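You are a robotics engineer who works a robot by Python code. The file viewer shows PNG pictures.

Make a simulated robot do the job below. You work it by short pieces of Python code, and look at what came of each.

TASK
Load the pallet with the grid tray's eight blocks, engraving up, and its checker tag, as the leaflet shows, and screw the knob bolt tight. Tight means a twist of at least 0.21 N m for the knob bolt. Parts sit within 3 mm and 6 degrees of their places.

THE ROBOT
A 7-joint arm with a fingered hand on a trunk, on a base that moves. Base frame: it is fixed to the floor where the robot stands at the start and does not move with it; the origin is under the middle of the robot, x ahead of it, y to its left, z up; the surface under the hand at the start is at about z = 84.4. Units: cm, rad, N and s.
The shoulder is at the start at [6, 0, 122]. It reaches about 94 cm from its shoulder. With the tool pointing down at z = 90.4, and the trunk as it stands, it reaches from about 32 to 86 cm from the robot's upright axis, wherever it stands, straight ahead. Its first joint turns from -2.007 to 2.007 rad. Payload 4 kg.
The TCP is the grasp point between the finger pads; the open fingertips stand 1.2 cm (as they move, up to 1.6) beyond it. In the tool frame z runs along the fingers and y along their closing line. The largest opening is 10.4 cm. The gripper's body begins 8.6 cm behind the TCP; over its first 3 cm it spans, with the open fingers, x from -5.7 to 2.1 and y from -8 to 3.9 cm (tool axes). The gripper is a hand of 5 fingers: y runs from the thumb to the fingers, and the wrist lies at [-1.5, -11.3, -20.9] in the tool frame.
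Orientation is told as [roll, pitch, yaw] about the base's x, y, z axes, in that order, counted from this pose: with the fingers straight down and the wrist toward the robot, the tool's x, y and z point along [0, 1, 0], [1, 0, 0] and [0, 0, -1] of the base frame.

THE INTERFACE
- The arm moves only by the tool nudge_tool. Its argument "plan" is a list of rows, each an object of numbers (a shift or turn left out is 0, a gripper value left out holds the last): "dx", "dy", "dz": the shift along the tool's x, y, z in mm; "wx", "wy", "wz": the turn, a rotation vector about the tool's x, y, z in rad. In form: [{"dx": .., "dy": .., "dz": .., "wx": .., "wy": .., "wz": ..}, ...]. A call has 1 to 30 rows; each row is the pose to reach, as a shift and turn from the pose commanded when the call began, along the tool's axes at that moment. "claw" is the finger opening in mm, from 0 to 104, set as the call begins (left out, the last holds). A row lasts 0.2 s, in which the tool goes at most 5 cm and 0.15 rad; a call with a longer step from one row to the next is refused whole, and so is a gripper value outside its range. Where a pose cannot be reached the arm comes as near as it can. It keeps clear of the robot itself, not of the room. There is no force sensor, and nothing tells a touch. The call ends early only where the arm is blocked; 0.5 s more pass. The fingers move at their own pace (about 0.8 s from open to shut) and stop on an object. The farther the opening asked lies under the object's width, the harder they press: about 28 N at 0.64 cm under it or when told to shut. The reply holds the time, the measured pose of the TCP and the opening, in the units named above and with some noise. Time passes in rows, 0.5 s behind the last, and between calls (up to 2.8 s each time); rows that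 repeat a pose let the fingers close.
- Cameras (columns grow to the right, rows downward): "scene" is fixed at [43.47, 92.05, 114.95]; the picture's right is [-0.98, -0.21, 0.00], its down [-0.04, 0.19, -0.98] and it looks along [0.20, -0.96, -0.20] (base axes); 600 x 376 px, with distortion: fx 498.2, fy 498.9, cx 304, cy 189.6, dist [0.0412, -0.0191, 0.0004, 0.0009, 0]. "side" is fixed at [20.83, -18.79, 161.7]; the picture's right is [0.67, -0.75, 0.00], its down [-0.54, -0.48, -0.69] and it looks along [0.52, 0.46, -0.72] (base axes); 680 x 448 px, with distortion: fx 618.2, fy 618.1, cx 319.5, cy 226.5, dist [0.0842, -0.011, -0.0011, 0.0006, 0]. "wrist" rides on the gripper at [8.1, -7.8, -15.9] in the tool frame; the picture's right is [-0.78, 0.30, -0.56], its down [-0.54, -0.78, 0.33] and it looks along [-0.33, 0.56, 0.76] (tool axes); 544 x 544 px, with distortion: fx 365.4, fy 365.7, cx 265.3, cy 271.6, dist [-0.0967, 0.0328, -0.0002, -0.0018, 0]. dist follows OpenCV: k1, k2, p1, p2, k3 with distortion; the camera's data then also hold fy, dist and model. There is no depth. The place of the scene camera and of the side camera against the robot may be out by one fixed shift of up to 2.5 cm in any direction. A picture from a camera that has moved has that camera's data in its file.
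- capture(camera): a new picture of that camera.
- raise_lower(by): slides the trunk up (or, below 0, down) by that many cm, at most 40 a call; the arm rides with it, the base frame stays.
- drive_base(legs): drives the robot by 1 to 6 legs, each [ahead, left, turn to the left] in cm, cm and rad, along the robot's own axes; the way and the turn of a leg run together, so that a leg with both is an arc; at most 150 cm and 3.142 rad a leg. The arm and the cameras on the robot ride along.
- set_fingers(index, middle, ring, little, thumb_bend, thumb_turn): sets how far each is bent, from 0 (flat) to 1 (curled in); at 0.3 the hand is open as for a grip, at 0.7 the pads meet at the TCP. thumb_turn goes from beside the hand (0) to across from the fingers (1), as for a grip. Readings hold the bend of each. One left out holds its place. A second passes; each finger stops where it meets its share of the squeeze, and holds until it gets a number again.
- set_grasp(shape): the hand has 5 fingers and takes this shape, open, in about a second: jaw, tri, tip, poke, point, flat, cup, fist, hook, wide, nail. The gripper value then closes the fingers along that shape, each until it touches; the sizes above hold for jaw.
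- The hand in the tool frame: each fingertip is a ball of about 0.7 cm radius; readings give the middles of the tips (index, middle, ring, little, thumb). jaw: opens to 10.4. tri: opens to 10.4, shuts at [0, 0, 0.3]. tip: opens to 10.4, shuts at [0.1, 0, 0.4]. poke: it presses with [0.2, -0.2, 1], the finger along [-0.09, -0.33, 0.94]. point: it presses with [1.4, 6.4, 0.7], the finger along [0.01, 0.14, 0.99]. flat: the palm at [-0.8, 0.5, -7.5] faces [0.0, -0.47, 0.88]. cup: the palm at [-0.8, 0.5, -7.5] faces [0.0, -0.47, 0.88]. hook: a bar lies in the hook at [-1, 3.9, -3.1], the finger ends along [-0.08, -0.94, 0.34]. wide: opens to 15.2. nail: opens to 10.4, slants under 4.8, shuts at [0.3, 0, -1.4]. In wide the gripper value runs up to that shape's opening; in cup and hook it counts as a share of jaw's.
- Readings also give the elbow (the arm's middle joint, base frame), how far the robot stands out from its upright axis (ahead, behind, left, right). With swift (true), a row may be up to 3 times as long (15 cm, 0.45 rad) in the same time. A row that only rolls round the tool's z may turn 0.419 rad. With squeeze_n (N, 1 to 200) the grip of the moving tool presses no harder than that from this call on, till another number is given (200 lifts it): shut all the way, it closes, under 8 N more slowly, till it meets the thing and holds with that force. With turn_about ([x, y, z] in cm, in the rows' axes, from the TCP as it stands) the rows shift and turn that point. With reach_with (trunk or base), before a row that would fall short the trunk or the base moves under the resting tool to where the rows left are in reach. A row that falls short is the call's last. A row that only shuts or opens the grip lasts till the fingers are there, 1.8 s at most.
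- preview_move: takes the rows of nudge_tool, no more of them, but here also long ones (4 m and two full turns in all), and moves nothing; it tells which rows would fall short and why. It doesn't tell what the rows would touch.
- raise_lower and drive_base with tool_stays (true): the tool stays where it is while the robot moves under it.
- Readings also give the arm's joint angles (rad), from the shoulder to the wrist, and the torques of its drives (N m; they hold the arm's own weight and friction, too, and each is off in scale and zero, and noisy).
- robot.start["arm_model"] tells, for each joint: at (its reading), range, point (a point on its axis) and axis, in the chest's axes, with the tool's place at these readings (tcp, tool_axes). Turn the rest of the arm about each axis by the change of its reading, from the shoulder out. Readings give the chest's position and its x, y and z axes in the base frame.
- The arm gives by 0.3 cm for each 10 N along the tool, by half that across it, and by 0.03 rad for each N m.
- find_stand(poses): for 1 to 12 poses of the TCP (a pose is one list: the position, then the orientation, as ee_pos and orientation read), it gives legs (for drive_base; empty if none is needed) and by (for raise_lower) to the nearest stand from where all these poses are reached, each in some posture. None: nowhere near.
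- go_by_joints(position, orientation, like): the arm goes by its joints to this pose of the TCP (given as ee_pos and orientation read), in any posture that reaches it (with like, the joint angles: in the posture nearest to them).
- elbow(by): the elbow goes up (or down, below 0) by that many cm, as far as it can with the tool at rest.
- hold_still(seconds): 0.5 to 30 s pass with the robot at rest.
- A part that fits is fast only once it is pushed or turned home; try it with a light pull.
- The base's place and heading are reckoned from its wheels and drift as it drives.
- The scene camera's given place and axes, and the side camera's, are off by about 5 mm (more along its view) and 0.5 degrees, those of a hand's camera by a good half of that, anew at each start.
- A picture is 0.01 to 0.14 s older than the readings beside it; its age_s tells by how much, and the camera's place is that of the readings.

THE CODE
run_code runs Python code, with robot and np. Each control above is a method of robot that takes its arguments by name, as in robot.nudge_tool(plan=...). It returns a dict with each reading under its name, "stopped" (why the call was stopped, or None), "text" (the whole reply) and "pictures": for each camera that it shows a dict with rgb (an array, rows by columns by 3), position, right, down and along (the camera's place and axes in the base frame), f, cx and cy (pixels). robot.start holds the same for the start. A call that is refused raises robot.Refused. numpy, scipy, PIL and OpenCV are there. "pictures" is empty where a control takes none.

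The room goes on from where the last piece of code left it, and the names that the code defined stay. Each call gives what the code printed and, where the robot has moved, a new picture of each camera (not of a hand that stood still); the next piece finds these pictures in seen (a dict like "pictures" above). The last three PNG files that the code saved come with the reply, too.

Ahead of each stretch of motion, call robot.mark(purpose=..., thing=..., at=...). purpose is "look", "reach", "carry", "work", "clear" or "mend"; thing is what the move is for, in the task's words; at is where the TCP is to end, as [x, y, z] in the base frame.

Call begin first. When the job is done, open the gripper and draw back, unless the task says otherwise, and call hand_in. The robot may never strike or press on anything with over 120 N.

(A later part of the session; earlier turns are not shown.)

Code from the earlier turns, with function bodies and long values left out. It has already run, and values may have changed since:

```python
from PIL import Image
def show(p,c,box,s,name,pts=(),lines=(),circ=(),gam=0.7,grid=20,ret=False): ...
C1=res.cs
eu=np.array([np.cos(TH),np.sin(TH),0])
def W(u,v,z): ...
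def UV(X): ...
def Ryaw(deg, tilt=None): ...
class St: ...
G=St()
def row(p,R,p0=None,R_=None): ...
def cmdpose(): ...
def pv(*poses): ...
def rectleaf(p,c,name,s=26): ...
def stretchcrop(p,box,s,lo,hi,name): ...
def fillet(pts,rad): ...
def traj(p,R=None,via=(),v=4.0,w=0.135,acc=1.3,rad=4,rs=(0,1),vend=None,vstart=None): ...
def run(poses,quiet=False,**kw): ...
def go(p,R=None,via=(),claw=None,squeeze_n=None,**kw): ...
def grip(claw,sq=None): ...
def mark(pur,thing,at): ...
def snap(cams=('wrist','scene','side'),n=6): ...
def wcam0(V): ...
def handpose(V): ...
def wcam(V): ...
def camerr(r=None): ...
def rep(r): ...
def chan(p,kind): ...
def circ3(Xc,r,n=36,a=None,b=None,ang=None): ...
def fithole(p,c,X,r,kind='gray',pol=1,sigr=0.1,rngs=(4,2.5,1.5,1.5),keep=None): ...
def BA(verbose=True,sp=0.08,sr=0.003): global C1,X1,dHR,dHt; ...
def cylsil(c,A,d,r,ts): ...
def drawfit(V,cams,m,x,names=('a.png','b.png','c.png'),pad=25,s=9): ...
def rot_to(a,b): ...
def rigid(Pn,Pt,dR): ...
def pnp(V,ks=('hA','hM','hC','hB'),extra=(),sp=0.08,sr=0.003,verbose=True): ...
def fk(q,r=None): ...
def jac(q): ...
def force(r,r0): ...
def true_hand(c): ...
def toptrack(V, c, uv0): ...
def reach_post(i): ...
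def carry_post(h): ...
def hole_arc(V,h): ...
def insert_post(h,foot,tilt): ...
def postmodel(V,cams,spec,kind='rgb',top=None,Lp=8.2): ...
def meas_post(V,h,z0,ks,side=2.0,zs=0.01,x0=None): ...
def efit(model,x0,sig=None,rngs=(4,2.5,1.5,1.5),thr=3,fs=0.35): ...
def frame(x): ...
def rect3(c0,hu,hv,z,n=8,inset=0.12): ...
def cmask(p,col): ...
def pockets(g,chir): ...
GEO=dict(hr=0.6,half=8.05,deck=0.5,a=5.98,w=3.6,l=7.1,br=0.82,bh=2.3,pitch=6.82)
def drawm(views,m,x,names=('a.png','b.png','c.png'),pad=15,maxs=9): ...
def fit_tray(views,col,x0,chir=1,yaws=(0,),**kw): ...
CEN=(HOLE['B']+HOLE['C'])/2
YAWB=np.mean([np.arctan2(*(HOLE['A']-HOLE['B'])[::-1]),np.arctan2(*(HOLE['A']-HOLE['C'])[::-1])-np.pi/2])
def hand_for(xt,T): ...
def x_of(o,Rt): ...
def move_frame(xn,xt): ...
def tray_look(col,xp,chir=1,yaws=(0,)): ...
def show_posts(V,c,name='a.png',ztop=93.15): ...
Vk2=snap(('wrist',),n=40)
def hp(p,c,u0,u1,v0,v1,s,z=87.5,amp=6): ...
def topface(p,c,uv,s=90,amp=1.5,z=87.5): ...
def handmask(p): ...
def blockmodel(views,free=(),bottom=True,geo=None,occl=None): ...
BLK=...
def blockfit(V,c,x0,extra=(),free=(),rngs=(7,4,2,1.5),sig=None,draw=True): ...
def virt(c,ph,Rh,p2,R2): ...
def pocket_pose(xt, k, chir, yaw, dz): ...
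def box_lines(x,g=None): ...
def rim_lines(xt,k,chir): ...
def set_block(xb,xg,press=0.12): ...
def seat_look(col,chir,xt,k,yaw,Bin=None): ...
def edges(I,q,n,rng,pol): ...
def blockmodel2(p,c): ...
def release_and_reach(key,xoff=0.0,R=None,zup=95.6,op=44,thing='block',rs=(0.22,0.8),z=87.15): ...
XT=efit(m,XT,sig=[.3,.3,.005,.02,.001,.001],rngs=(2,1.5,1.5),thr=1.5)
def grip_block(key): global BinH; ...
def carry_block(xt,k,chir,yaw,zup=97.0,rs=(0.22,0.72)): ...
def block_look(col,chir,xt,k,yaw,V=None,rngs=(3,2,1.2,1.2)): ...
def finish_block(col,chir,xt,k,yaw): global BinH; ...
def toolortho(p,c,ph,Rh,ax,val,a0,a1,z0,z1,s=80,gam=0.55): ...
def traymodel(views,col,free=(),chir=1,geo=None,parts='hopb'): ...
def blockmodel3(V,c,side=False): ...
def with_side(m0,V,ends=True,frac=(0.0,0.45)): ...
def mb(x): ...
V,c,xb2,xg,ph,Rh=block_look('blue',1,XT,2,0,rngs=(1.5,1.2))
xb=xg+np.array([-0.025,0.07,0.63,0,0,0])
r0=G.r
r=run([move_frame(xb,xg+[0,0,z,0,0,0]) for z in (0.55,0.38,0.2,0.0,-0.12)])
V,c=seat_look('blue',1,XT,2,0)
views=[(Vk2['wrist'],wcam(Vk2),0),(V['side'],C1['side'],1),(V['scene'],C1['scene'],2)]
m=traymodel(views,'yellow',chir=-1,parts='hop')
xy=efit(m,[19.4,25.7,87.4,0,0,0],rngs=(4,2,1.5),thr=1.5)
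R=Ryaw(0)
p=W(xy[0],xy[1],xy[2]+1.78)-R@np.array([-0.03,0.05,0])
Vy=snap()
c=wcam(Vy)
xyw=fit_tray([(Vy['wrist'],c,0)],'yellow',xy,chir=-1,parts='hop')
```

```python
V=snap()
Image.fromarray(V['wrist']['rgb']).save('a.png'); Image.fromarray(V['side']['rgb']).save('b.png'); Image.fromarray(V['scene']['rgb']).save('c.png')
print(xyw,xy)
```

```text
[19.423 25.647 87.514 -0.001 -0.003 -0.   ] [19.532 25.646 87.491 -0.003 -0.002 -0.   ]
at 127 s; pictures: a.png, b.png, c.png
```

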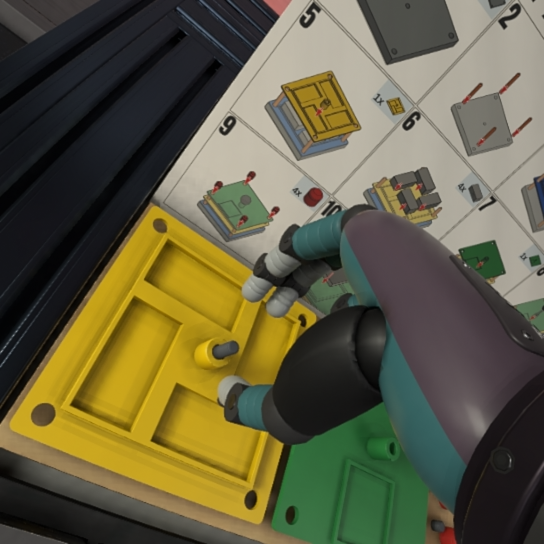

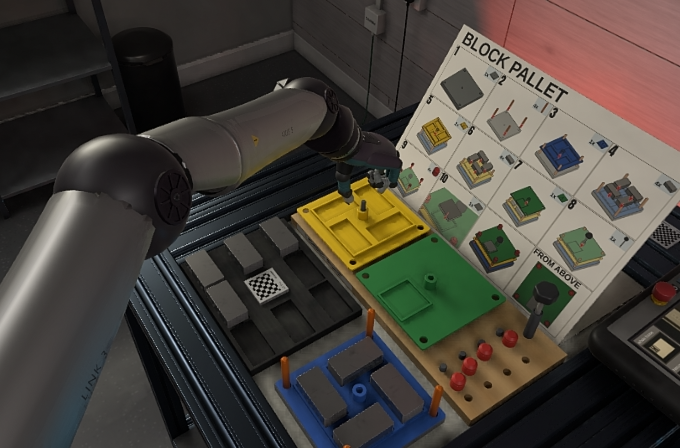

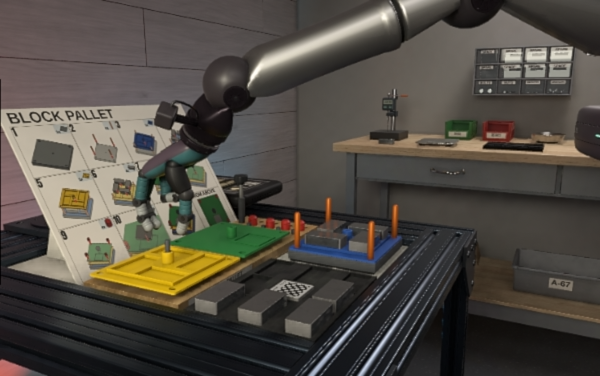

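```python
p=W(19.482,25.676,89.28)
mark('reach','yellow tray',p)
r0=G.r
r=go(p,v=2.5,acc=1.0); print(force(r,r0)[0])
r=grip(0,16); print(r['fingertips'])
V=snap(); c=wcam(V); ph,Rh=handpose(V)
PK=[0,1,2,3]
xg_=fit_tray([(V['wrist'],c,0)],'yellow',xyw,chir=-1,yaws=(0,0.1,-0.1))
o,Rt=frame(xg_); TinH=(Rh.T@(o-ph),Rh.T@Rt); print(TinH[0])
```

```text
t 128.3 cmd [19.482 25.676 89.28 ] err(uvz) [ 0.092  0.04  -0.067] rot [ 0.001 -0.002 -0.003] w 4.29 
[-2.32  -0.345  1.051]
t 130.8 cmd [19.482 25.676 89.28 ] err(uvz) [ 0.153  0.097 -0.042] rot [ 0.001 -0.004 -0.003] w 1.04 
[[0.78, 0.69, 0.43], [-0.92, 0.98, 0.37], [-2.38, -0.77, -6.23], [-3.57, -0.83, -6.89], [0.01, -1.54, 0.24]]
tray [19.41  25.673 87.496  0.044 -0.001 -0.002] (0.11, 193, 264)
[-0.105 -0.232  1.74 ]
at 131 s; pictures: scene, wrist, side, a.png
```

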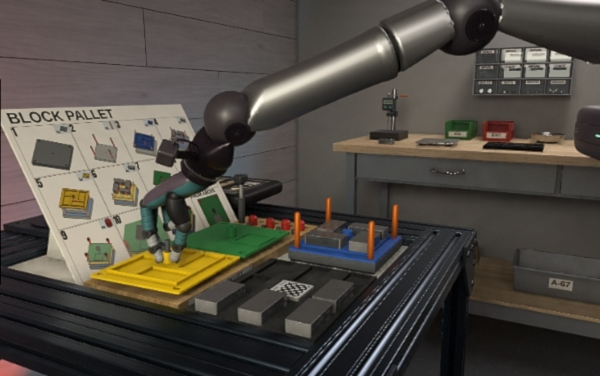

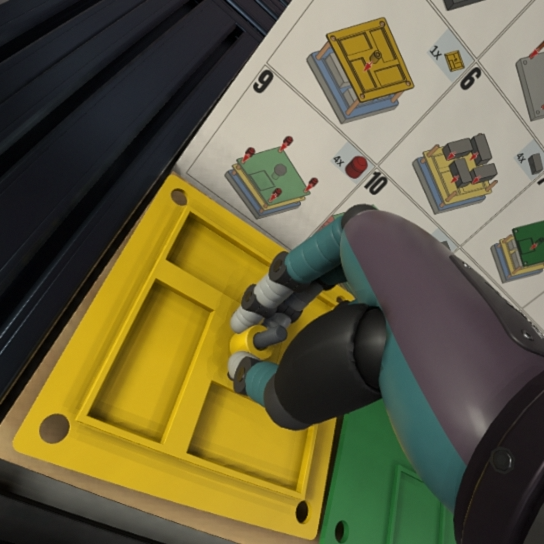

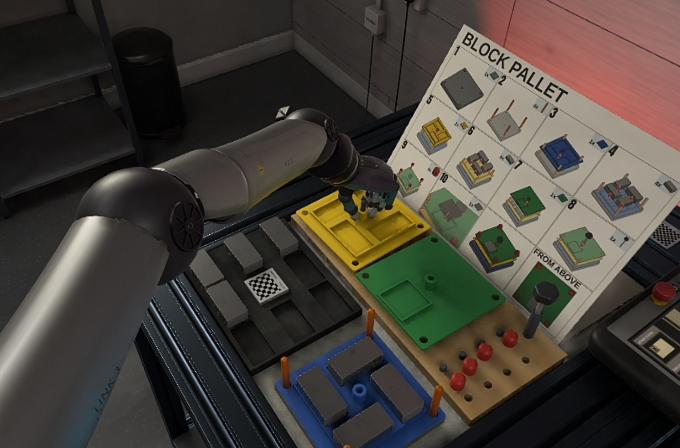

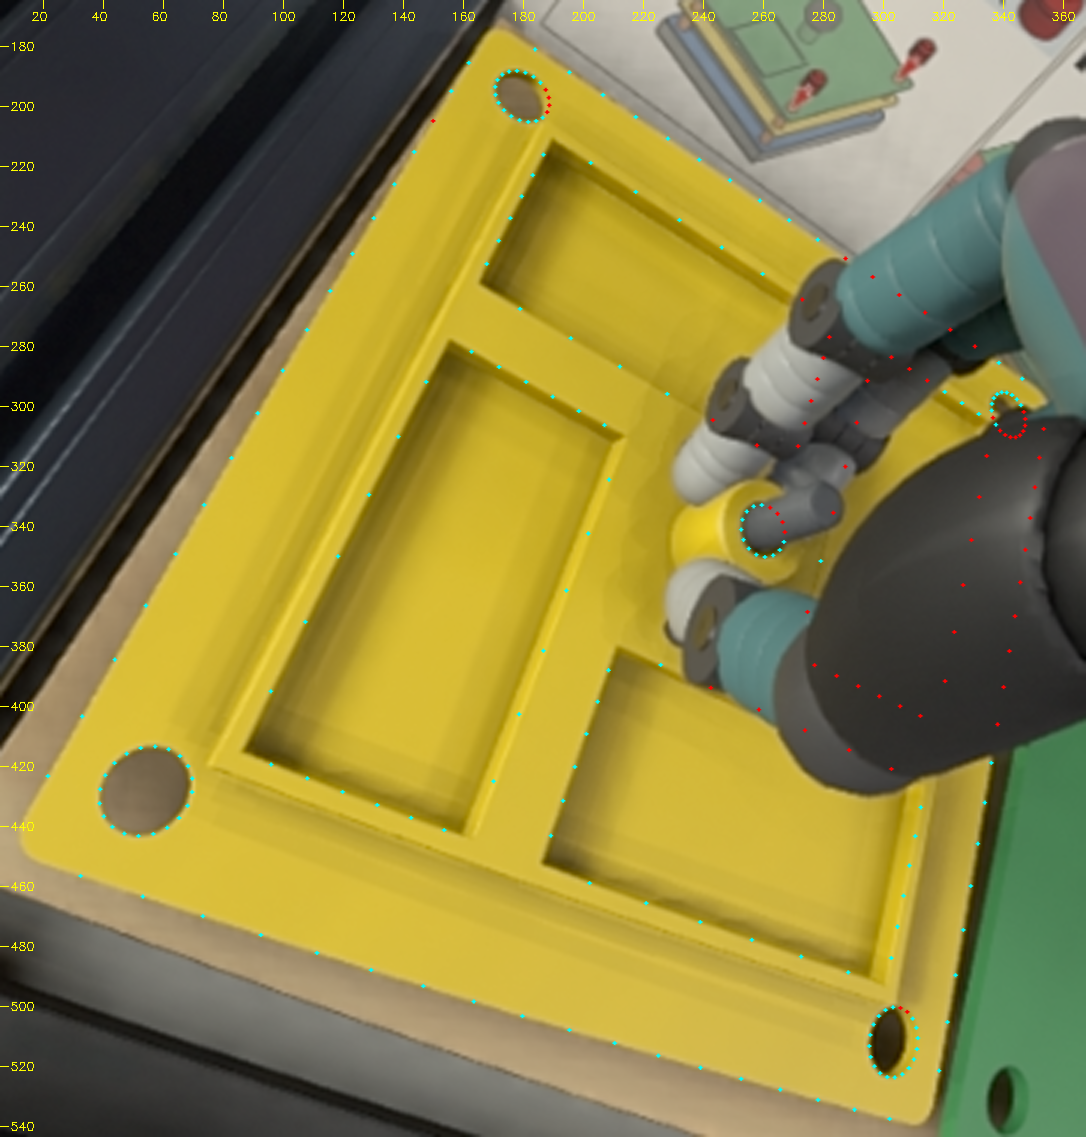

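```python
p,R=hand_for([*CEN,94.5,YAWB,0,0],TinH); print(UV(p))
mark('carry','yellow tray',p-[0,0,5.0])
r=go(p,R,via=[np.r_[G.p[:2],98.0],np.r_[p[:2],98.0]],rad=2,v=3.2,acc=0.9,rs=(0.2,0.85)); print(r['fingertips'])
V=snap(); c=wcam(V); ph,Rh=handpose(V)
xp=x_of(ph+Rh@TinH[0],Rh@TinH[1]); print(xp)
xw=fit_tray([(V['wrist'],c,0)],'yellow',xp,chir=-1,yaws=(0,0.08,-0.08))
xs=fit_tray([(V['side'],C1['side'],1),(V['scene'],C1['scene'],2)],'yellow',xw,chir=-1)
```

```text
[ 0.21   0.055 96.241]
t 134.6 cmd [ 0.21   0.055 96.241] err(uvz) [ 0.069 -0.174  0.176] rot [ 0.001 -0.005  0.008] w 0.89 
[[0.88, 0.47, 0.42], [-0.99, 0.88, 0.23], [-2.46, -0.42, -6.49], [-3.75, -0.58, -7.01], [0.12, -1.48, 0.19]]
[ 0.056 -0.209 94.675  0.004 -0.005 -0.003]
tray [ 0.025 -0.248 94.619  0.054  0.012  0.003] (0.13, 203, 264)
tray [ 0.053 -0.244 94.488  0.05   0.019  0.011] (0.17, 204, 304)
at 135 s; pictures: scene, wrist, side, a.png, b.png
```

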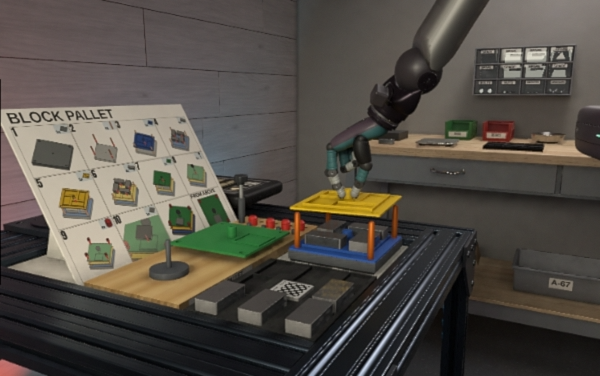

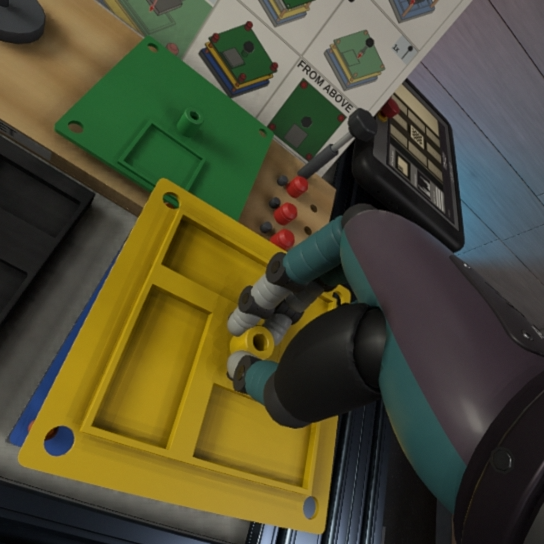

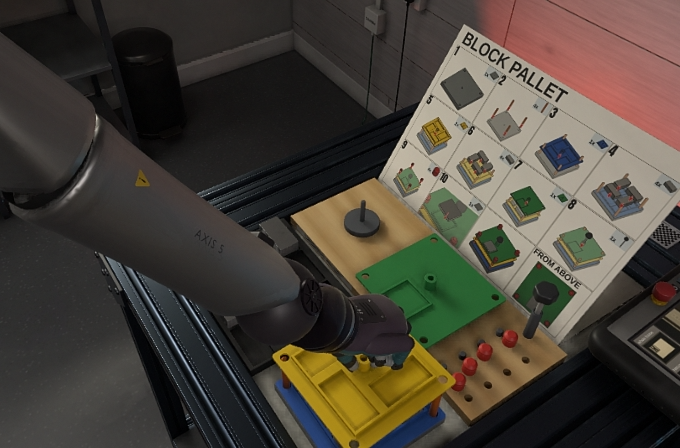

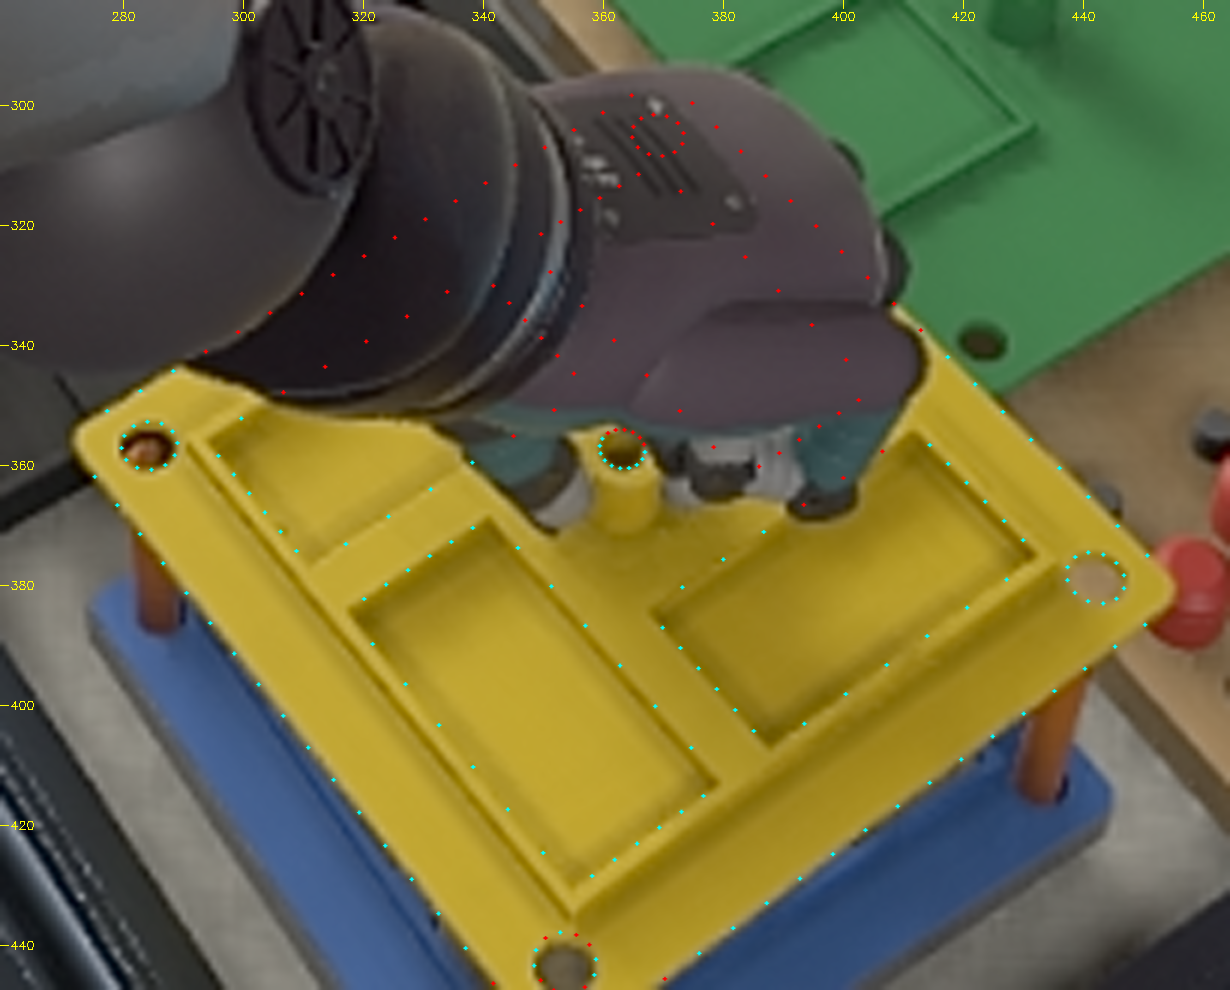

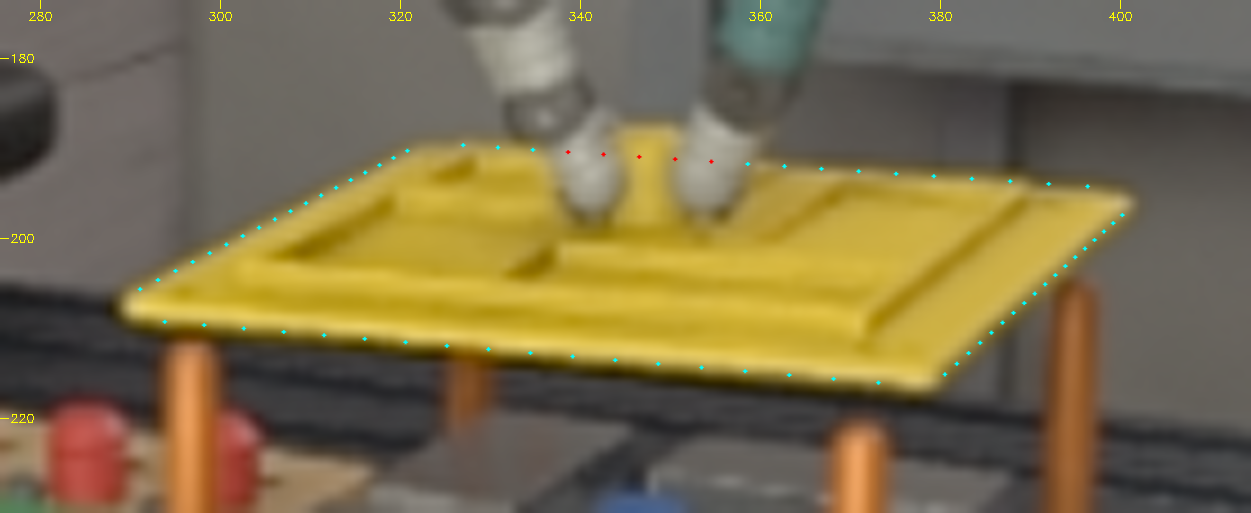

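```python
xn=0.5*(xw+xs); xt_=np.array([*CEN,93.85,YAWB,0,0])
p,R=move_frame(xn,xt_); r=go(p,R); print(r['fingertips'])
V,c,xw,xs=tray_look('yellow',xt_,chir=-1)
show_posts(V,c,'c.png')
```

```text
t 135.6 cmd [ 0.138  0.244 95.542] err(uvz) [-0.007 -0.065  0.04 ] rot [ 0.001 -0.005  0.002] w 0.89 
[[0.88, 0.47, 0.42], [-0.99, 0.88, 0.23], [-2.46, -0.42, -6.49], [-3.75, -0.58, -7.01], [0.12, -1.48, 0.19]]
tray [-0.104  0.074 93.777 -0.007 -0.002 -0.003] (0.14, 204, 264)
tray [-0.006  0.001 93.739 -0.006  0.004  0.003] (0.17, 197, 304)
at 136 s; pictures: scene, wrist, side, a.png, b.png, c.png
```

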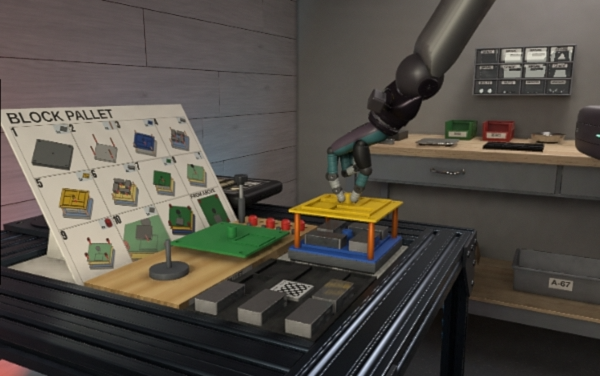

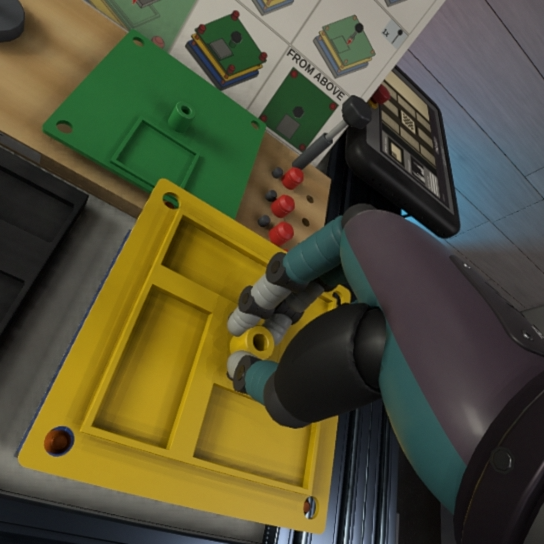

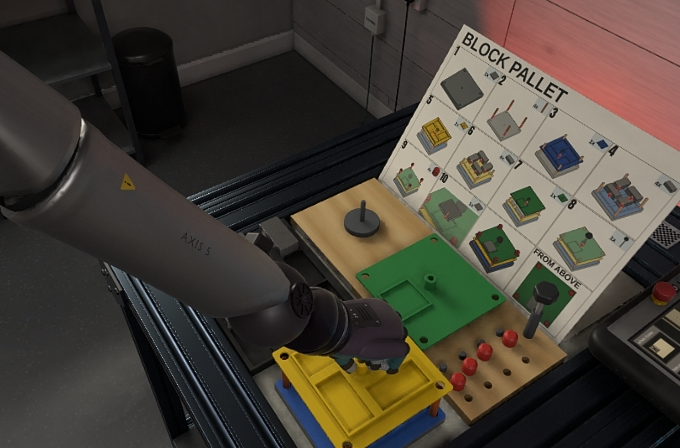

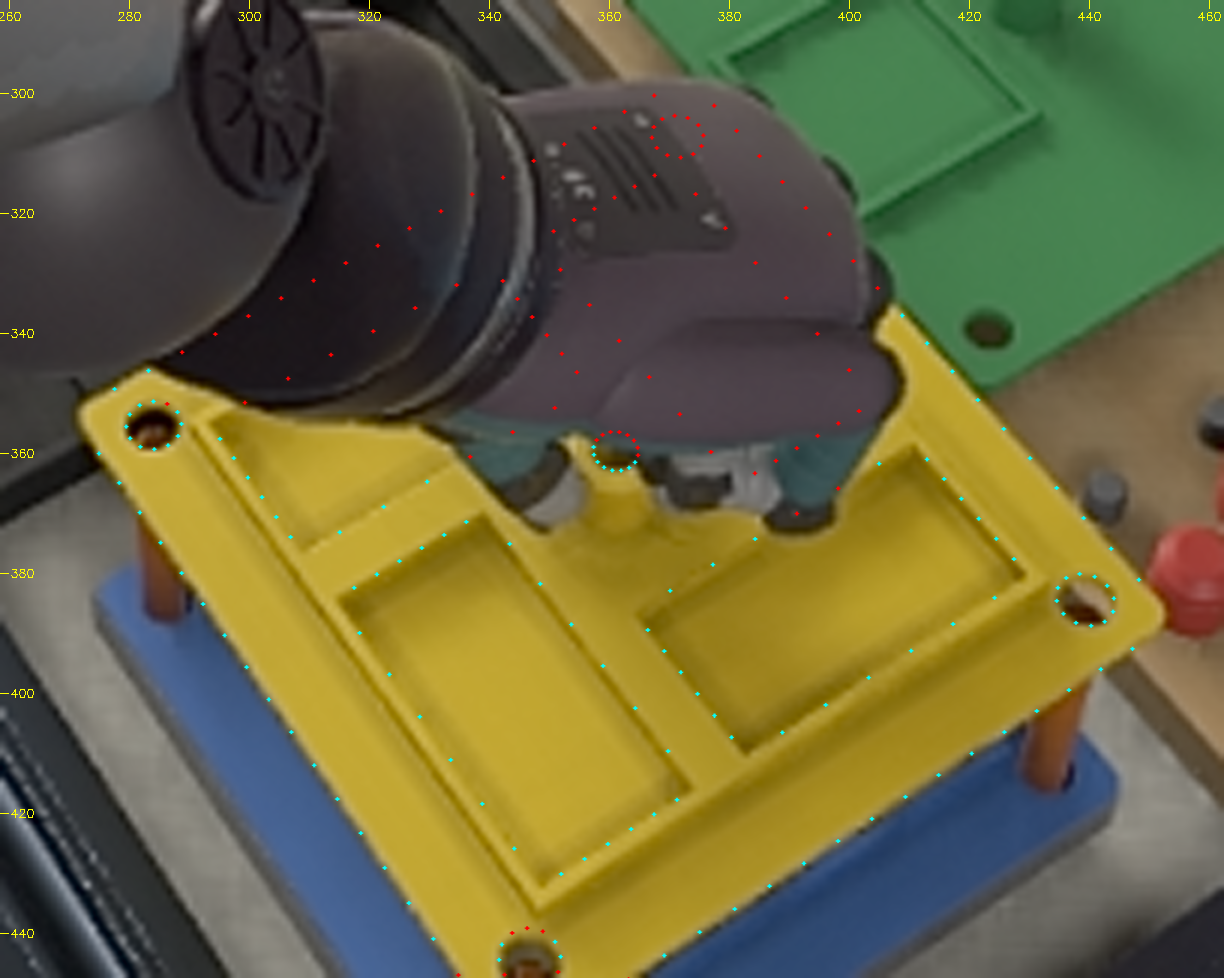

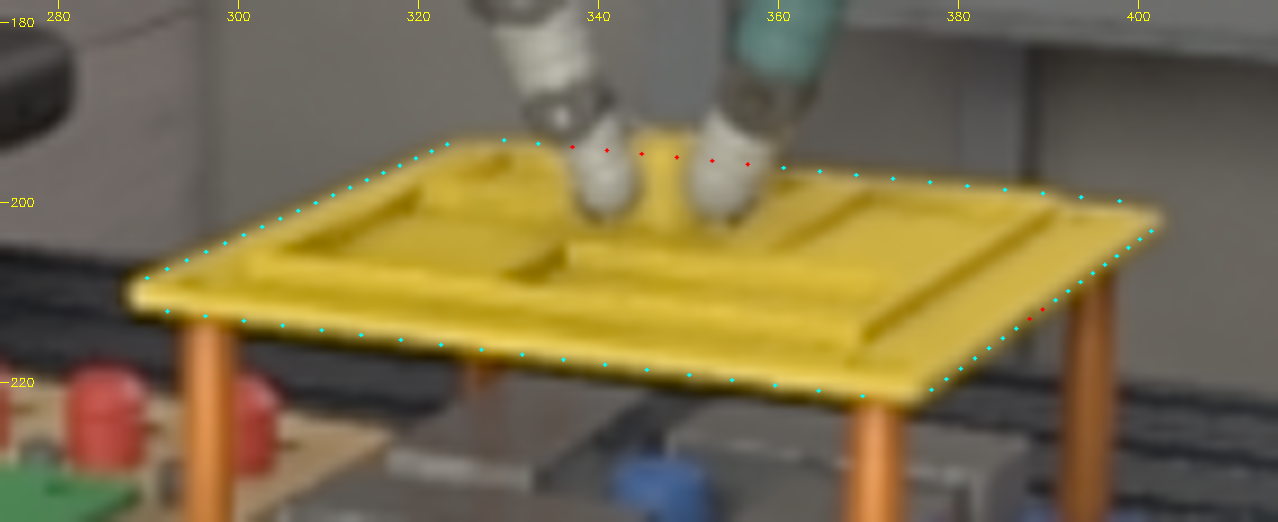

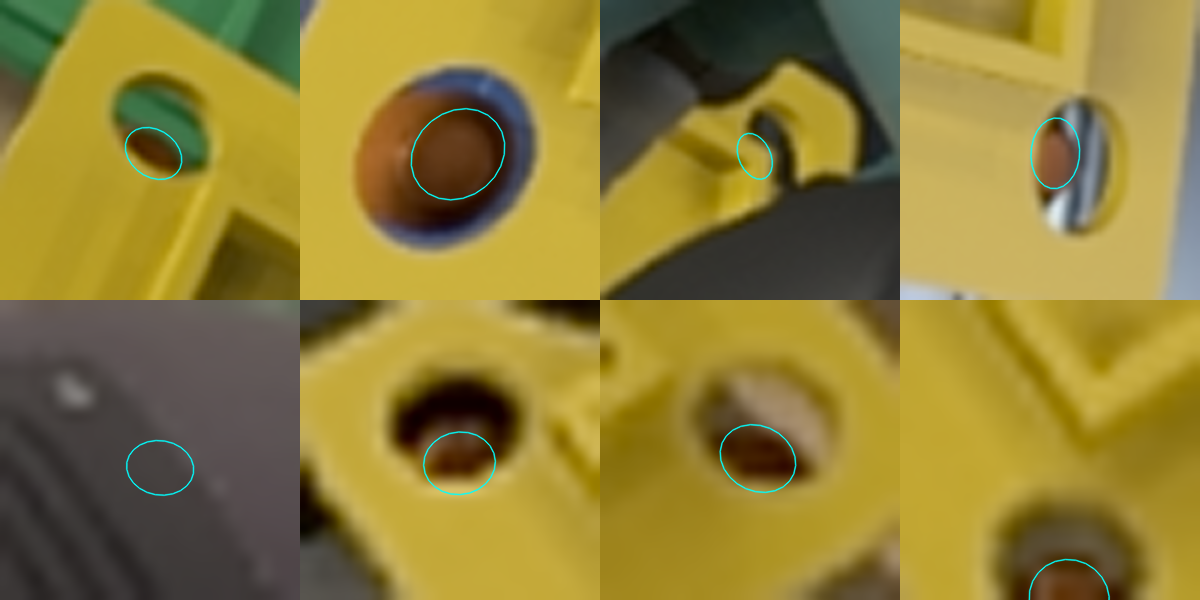

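```python
xn=0.4*xw+0.6*xs
r0=G.r
r=run([move_frame(xn,np.array([CEN[0],CEN[1]-0.02,z,YAWB,0,0])) for z in (93.6,93.35,93.1,92.8,92.4,92.0)]); print(force(r,r0)[0],r['fingertips'])
V,c,xw,xs=tray_look('yellow',np.array([*CEN,92.0,YAWB,0,0]),chir=-1)
show_posts(V,c,'c.png')
```

```text
t 137.3 cmd [ 0.159  0.156 93.788] err(uvz) [-0.043 -0.101 -0.014] rot [ 0.001 -0.002  0.001] w 0.89 
[-0.306 -0.162  0.806] [[0.88, 0.47, 0.42], [-0.99, 0.88, 0.23], [-2.46, -0.42, -6.49], [-3.75, -0.58, -7.01], [0.12, -1.48, 0.19]]
tray [-0.123 -0.048 91.972 -0.005 -0.    -0.004] (0.16, 185, 264)
tray [-0.006 -0.118 91.929 -0.007  0.004  0.002] (0.15, 179, 304)
at 137 s; pictures: scene, wrist, side, a.png, b.png, c.png
```

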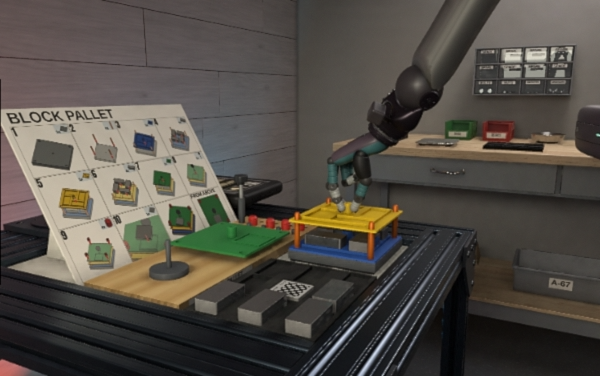

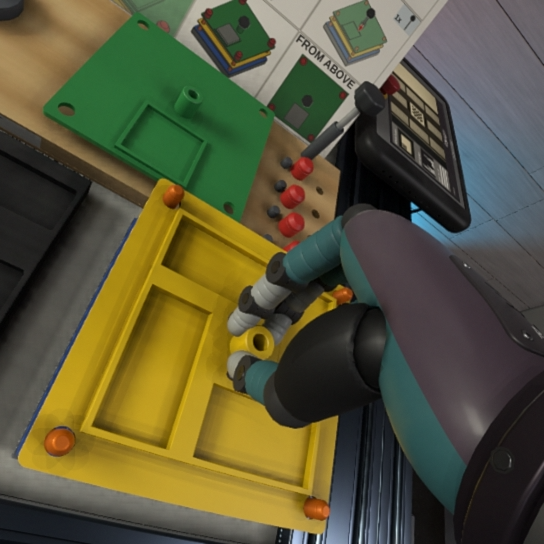

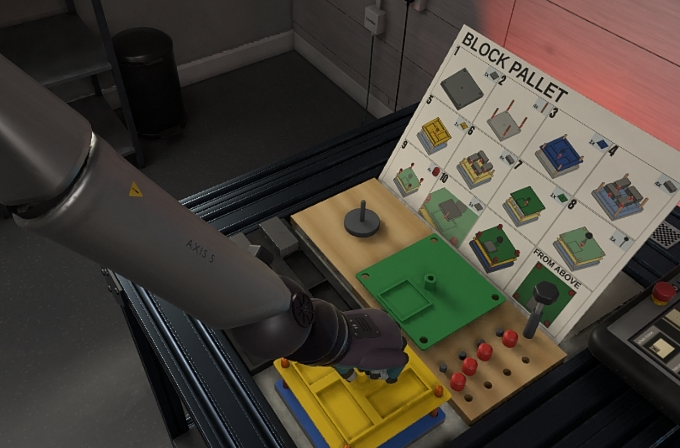

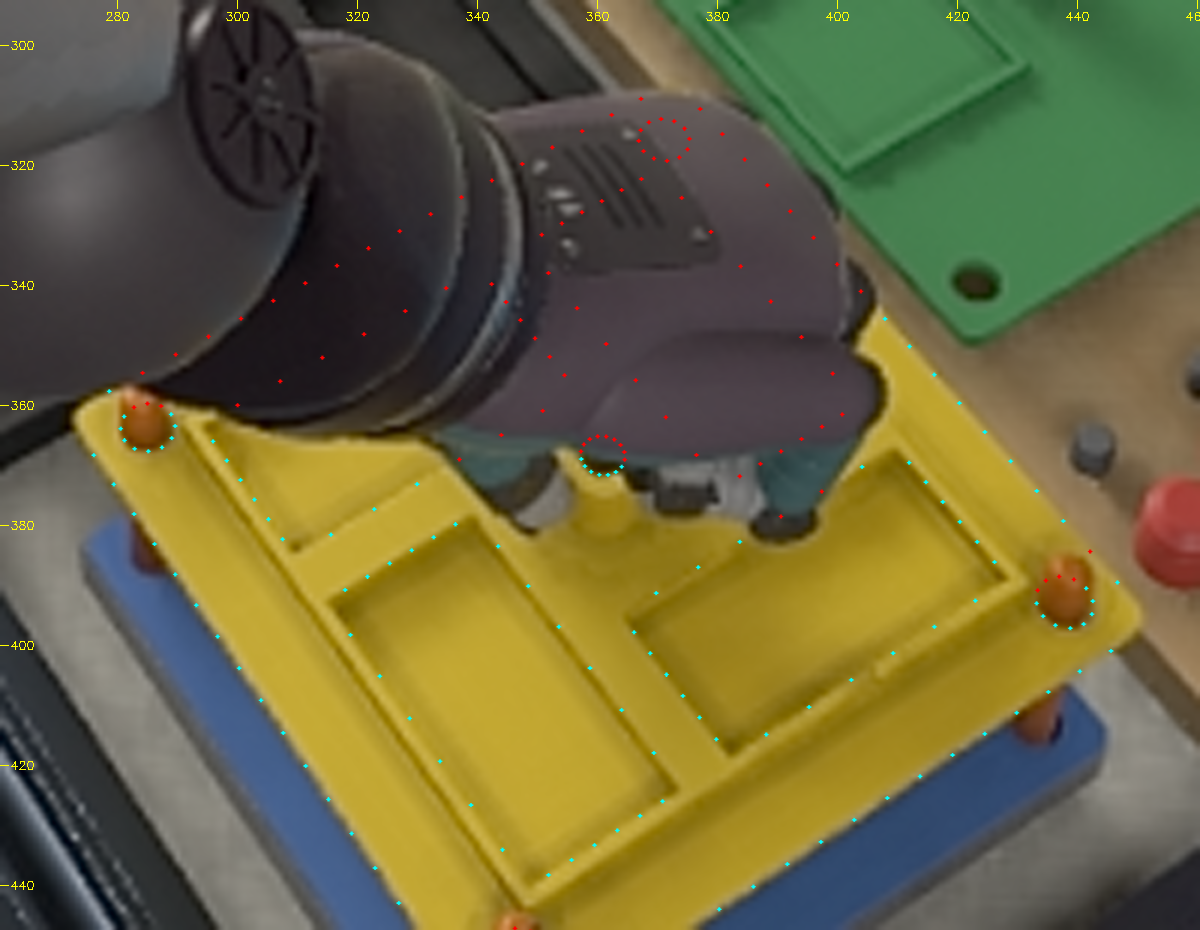

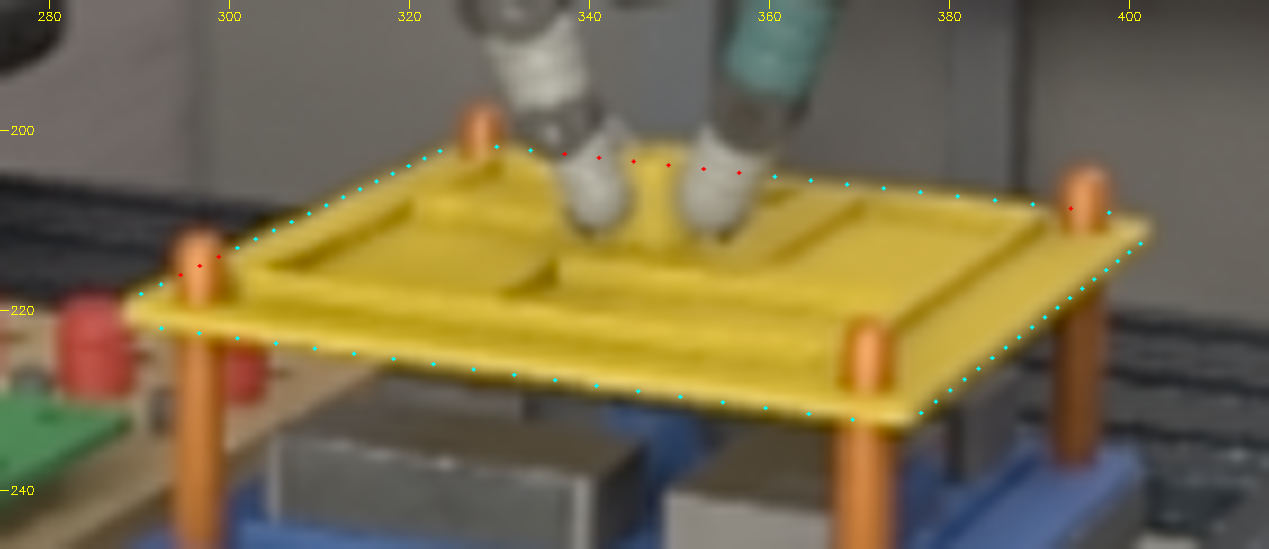

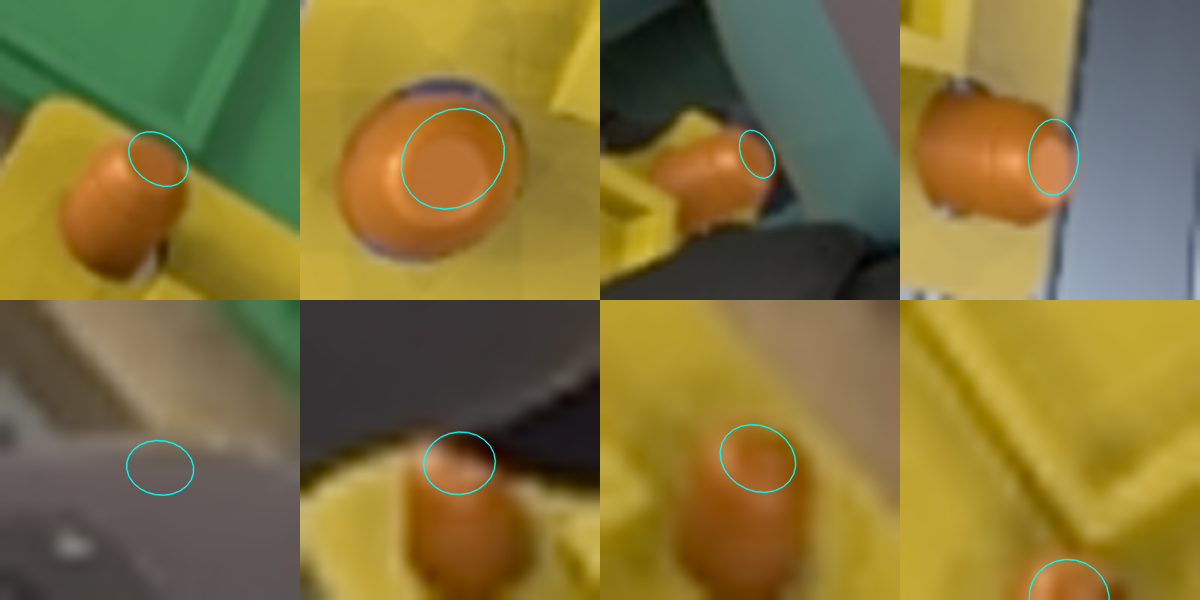

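```python
r0=G.r; p0=G.p.copy()
r=run([(p0+[0,0,-d]+0.03*eu,G.R) for d in (0.4,1.0,1.6,2.05,2.3,2.45)]); print(force(r,r0)[0],r['fingertips'])
V,c,xw,xs=tray_look('yellow',np.array([*CEN,89.5,YAWB,0,0]),chir=-1)
```

```text
t 138.9 cmd [ 0.189  0.156 91.338] err(uvz) [-0.094 -0.037  0.146] rot [ 0.001 -0.003  0.001] w 0.89 
[-1.92   0.075  2.961] [[0.88, 0.47, 0.42], [-0.99, 0.88, 0.23], [-2.46, -0.42, -6.49], [-3.75, -0.58, -7.01], [0.12, -1.48, 0.19]]
tray [-0.153  0.016 89.679 -0.003 -0.    -0.007] (0.15, 177, 264)
tray [ 0.068 -0.07  89.497 -0.006  0.002 -0.003] (0.11, 166, 304)
at 139 s; pictures: scene, wrist, side, a.png, b.png
```

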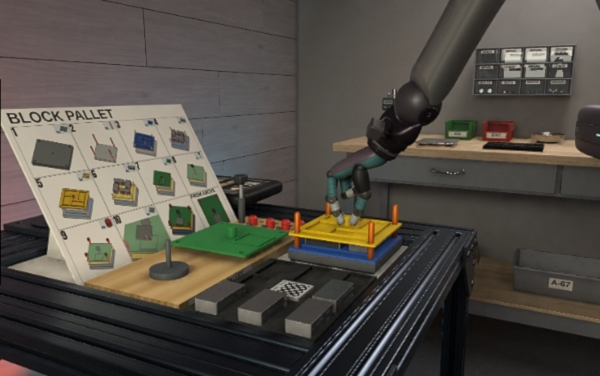

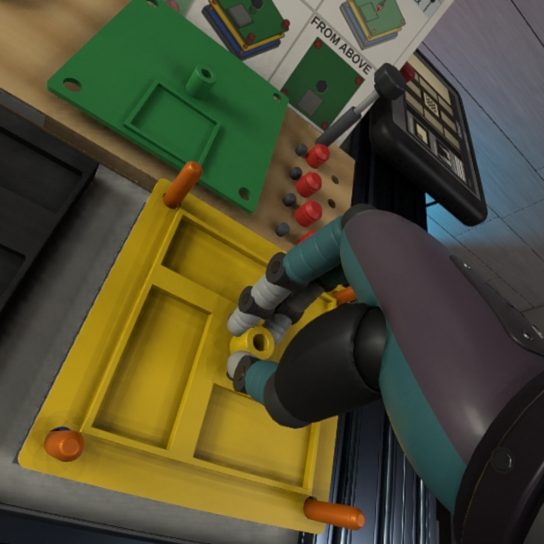

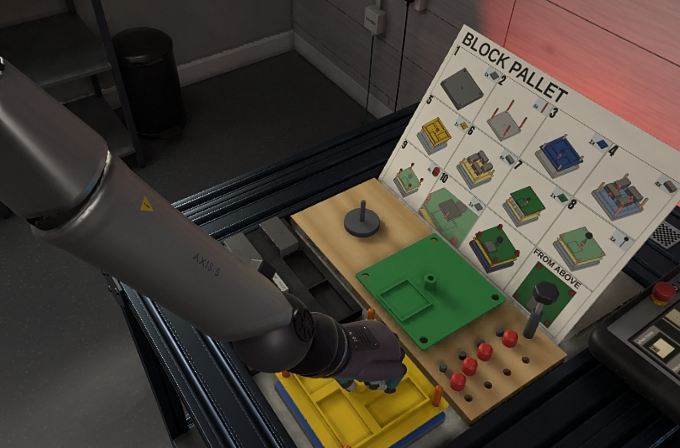

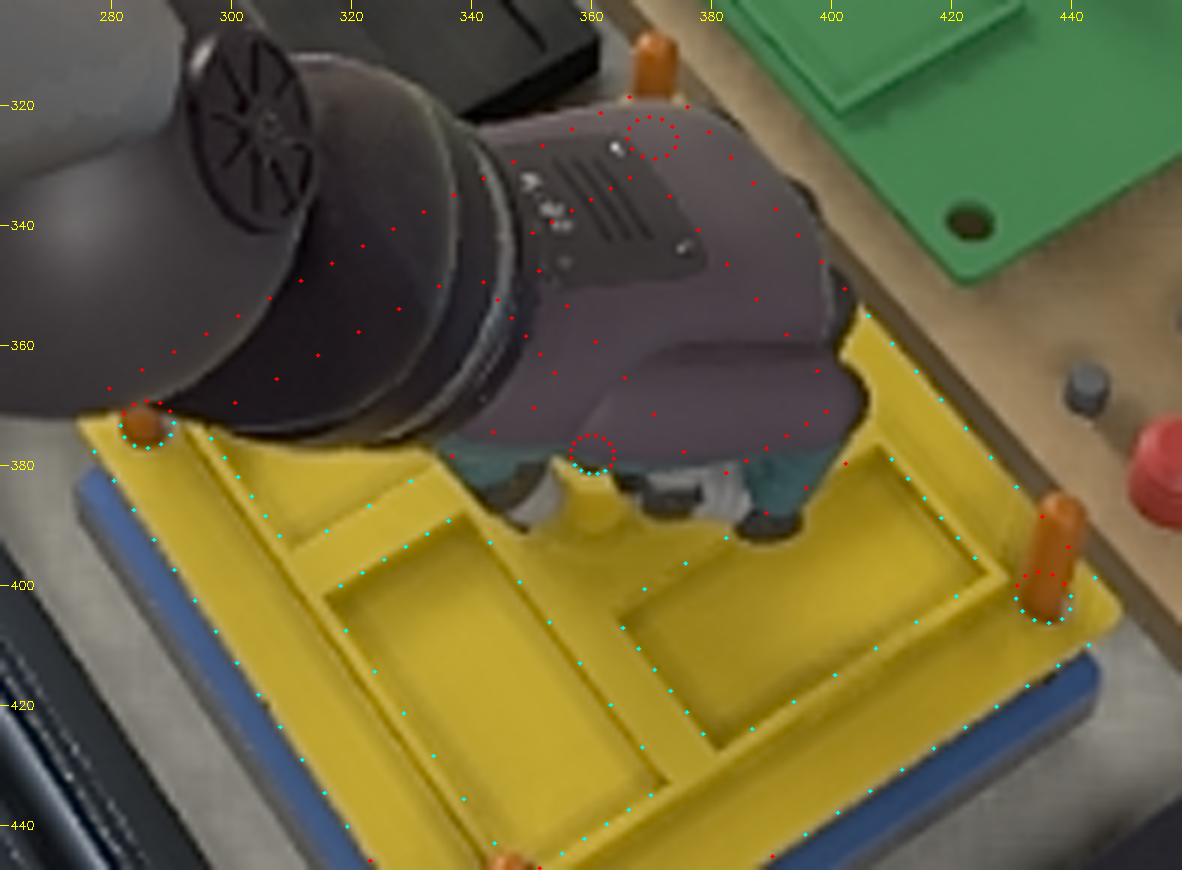

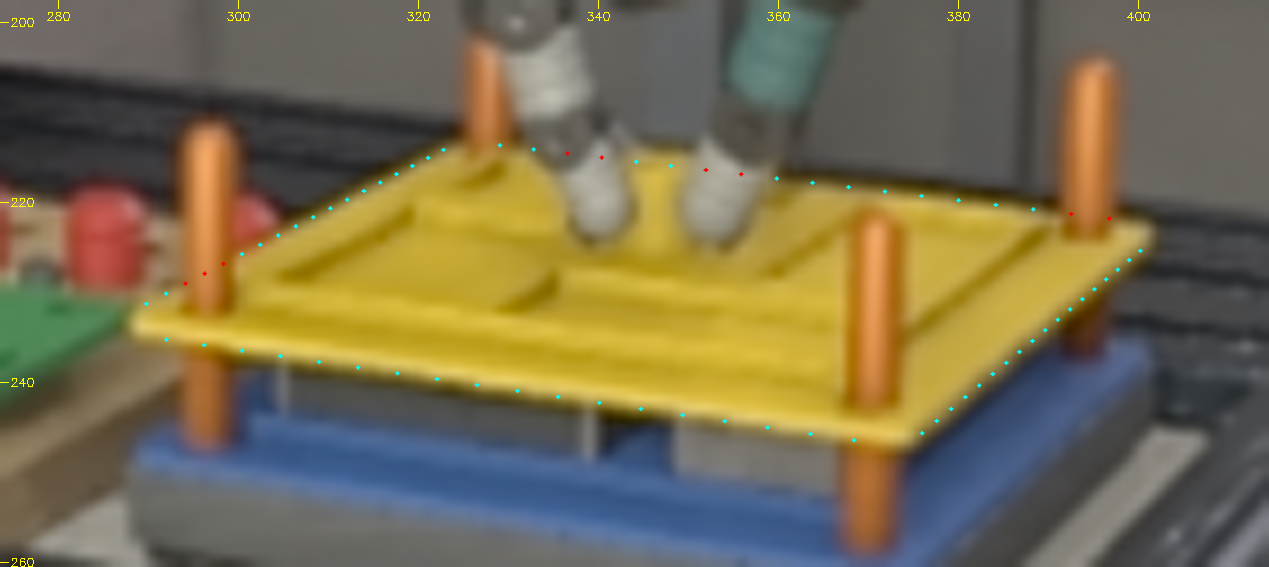

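```python
print([ (round(l[2]['width'],1),l[2]['fingertips'][0],l[2]['fingertips'][4]) for l in G.log[-8:-5]])
key=(0,1); p=W(BLK[key][0]+0.06,BLK[key][1]+0.05,87.15)
mark('clear','yellow tray',np.r_[G.p[:2],96.0]); grip(30)
mark('reach','block',p)
go(p,Ryaw(0),via=[np.r_[G.p[:2],96.6],np.r_[p[:2],96.6]],rad=2.5,rs=(0.22,0.8),claw=44)
V=snap(n=10); c=wcam(V); ph,Rh=handpose(V); print('block in tool',Rh.T@(W(*BLK[key],87.5)-ph))
YT=fit_tray([(V['side'],C1['side'],1),(V['scene'],C1['scene'],2)],'yellow',[*CEN,89.5,YAWB,0,0],chir=-1)
show(V['wrist'],c,(120,230,340,440),5,'c.png',gam=0.6,lines=box_lines([*BLK[key],87.5,0,0,0])[:1])
```

```text
[(4.2, [0.9, 2.79, 0.43], [-0.06, -2.78, 0.39]), (4.3, [0.9, 2.79, 0.43], [0.07, -2.9, 0.27]), (4.3, [0.9, 2.79, 0.43], [0.07, -2.9, 0.27])]
t 140.5 cmd [ 0.189  0.156 91.338] err(uvz) [ 0.088 -0.091 -0.208] rot [-0.    -0.003  0.001] w 3.23 
t 143.6 cmd [-6.98 23.11 87.15] err(uvz) [ 0.055 -0.149  0.014] rot [ 0.    -0.004  0.002] w 4.44 
block in tool [ 0.099 -0.114 -0.337]
tray [ 0.068 -0.039 89.399 -0.006 -0.004 -0.001] (0.11, 226, 304)
at 144 s; pictures: scene, wrist, side, a.png, b.png, c.png
```

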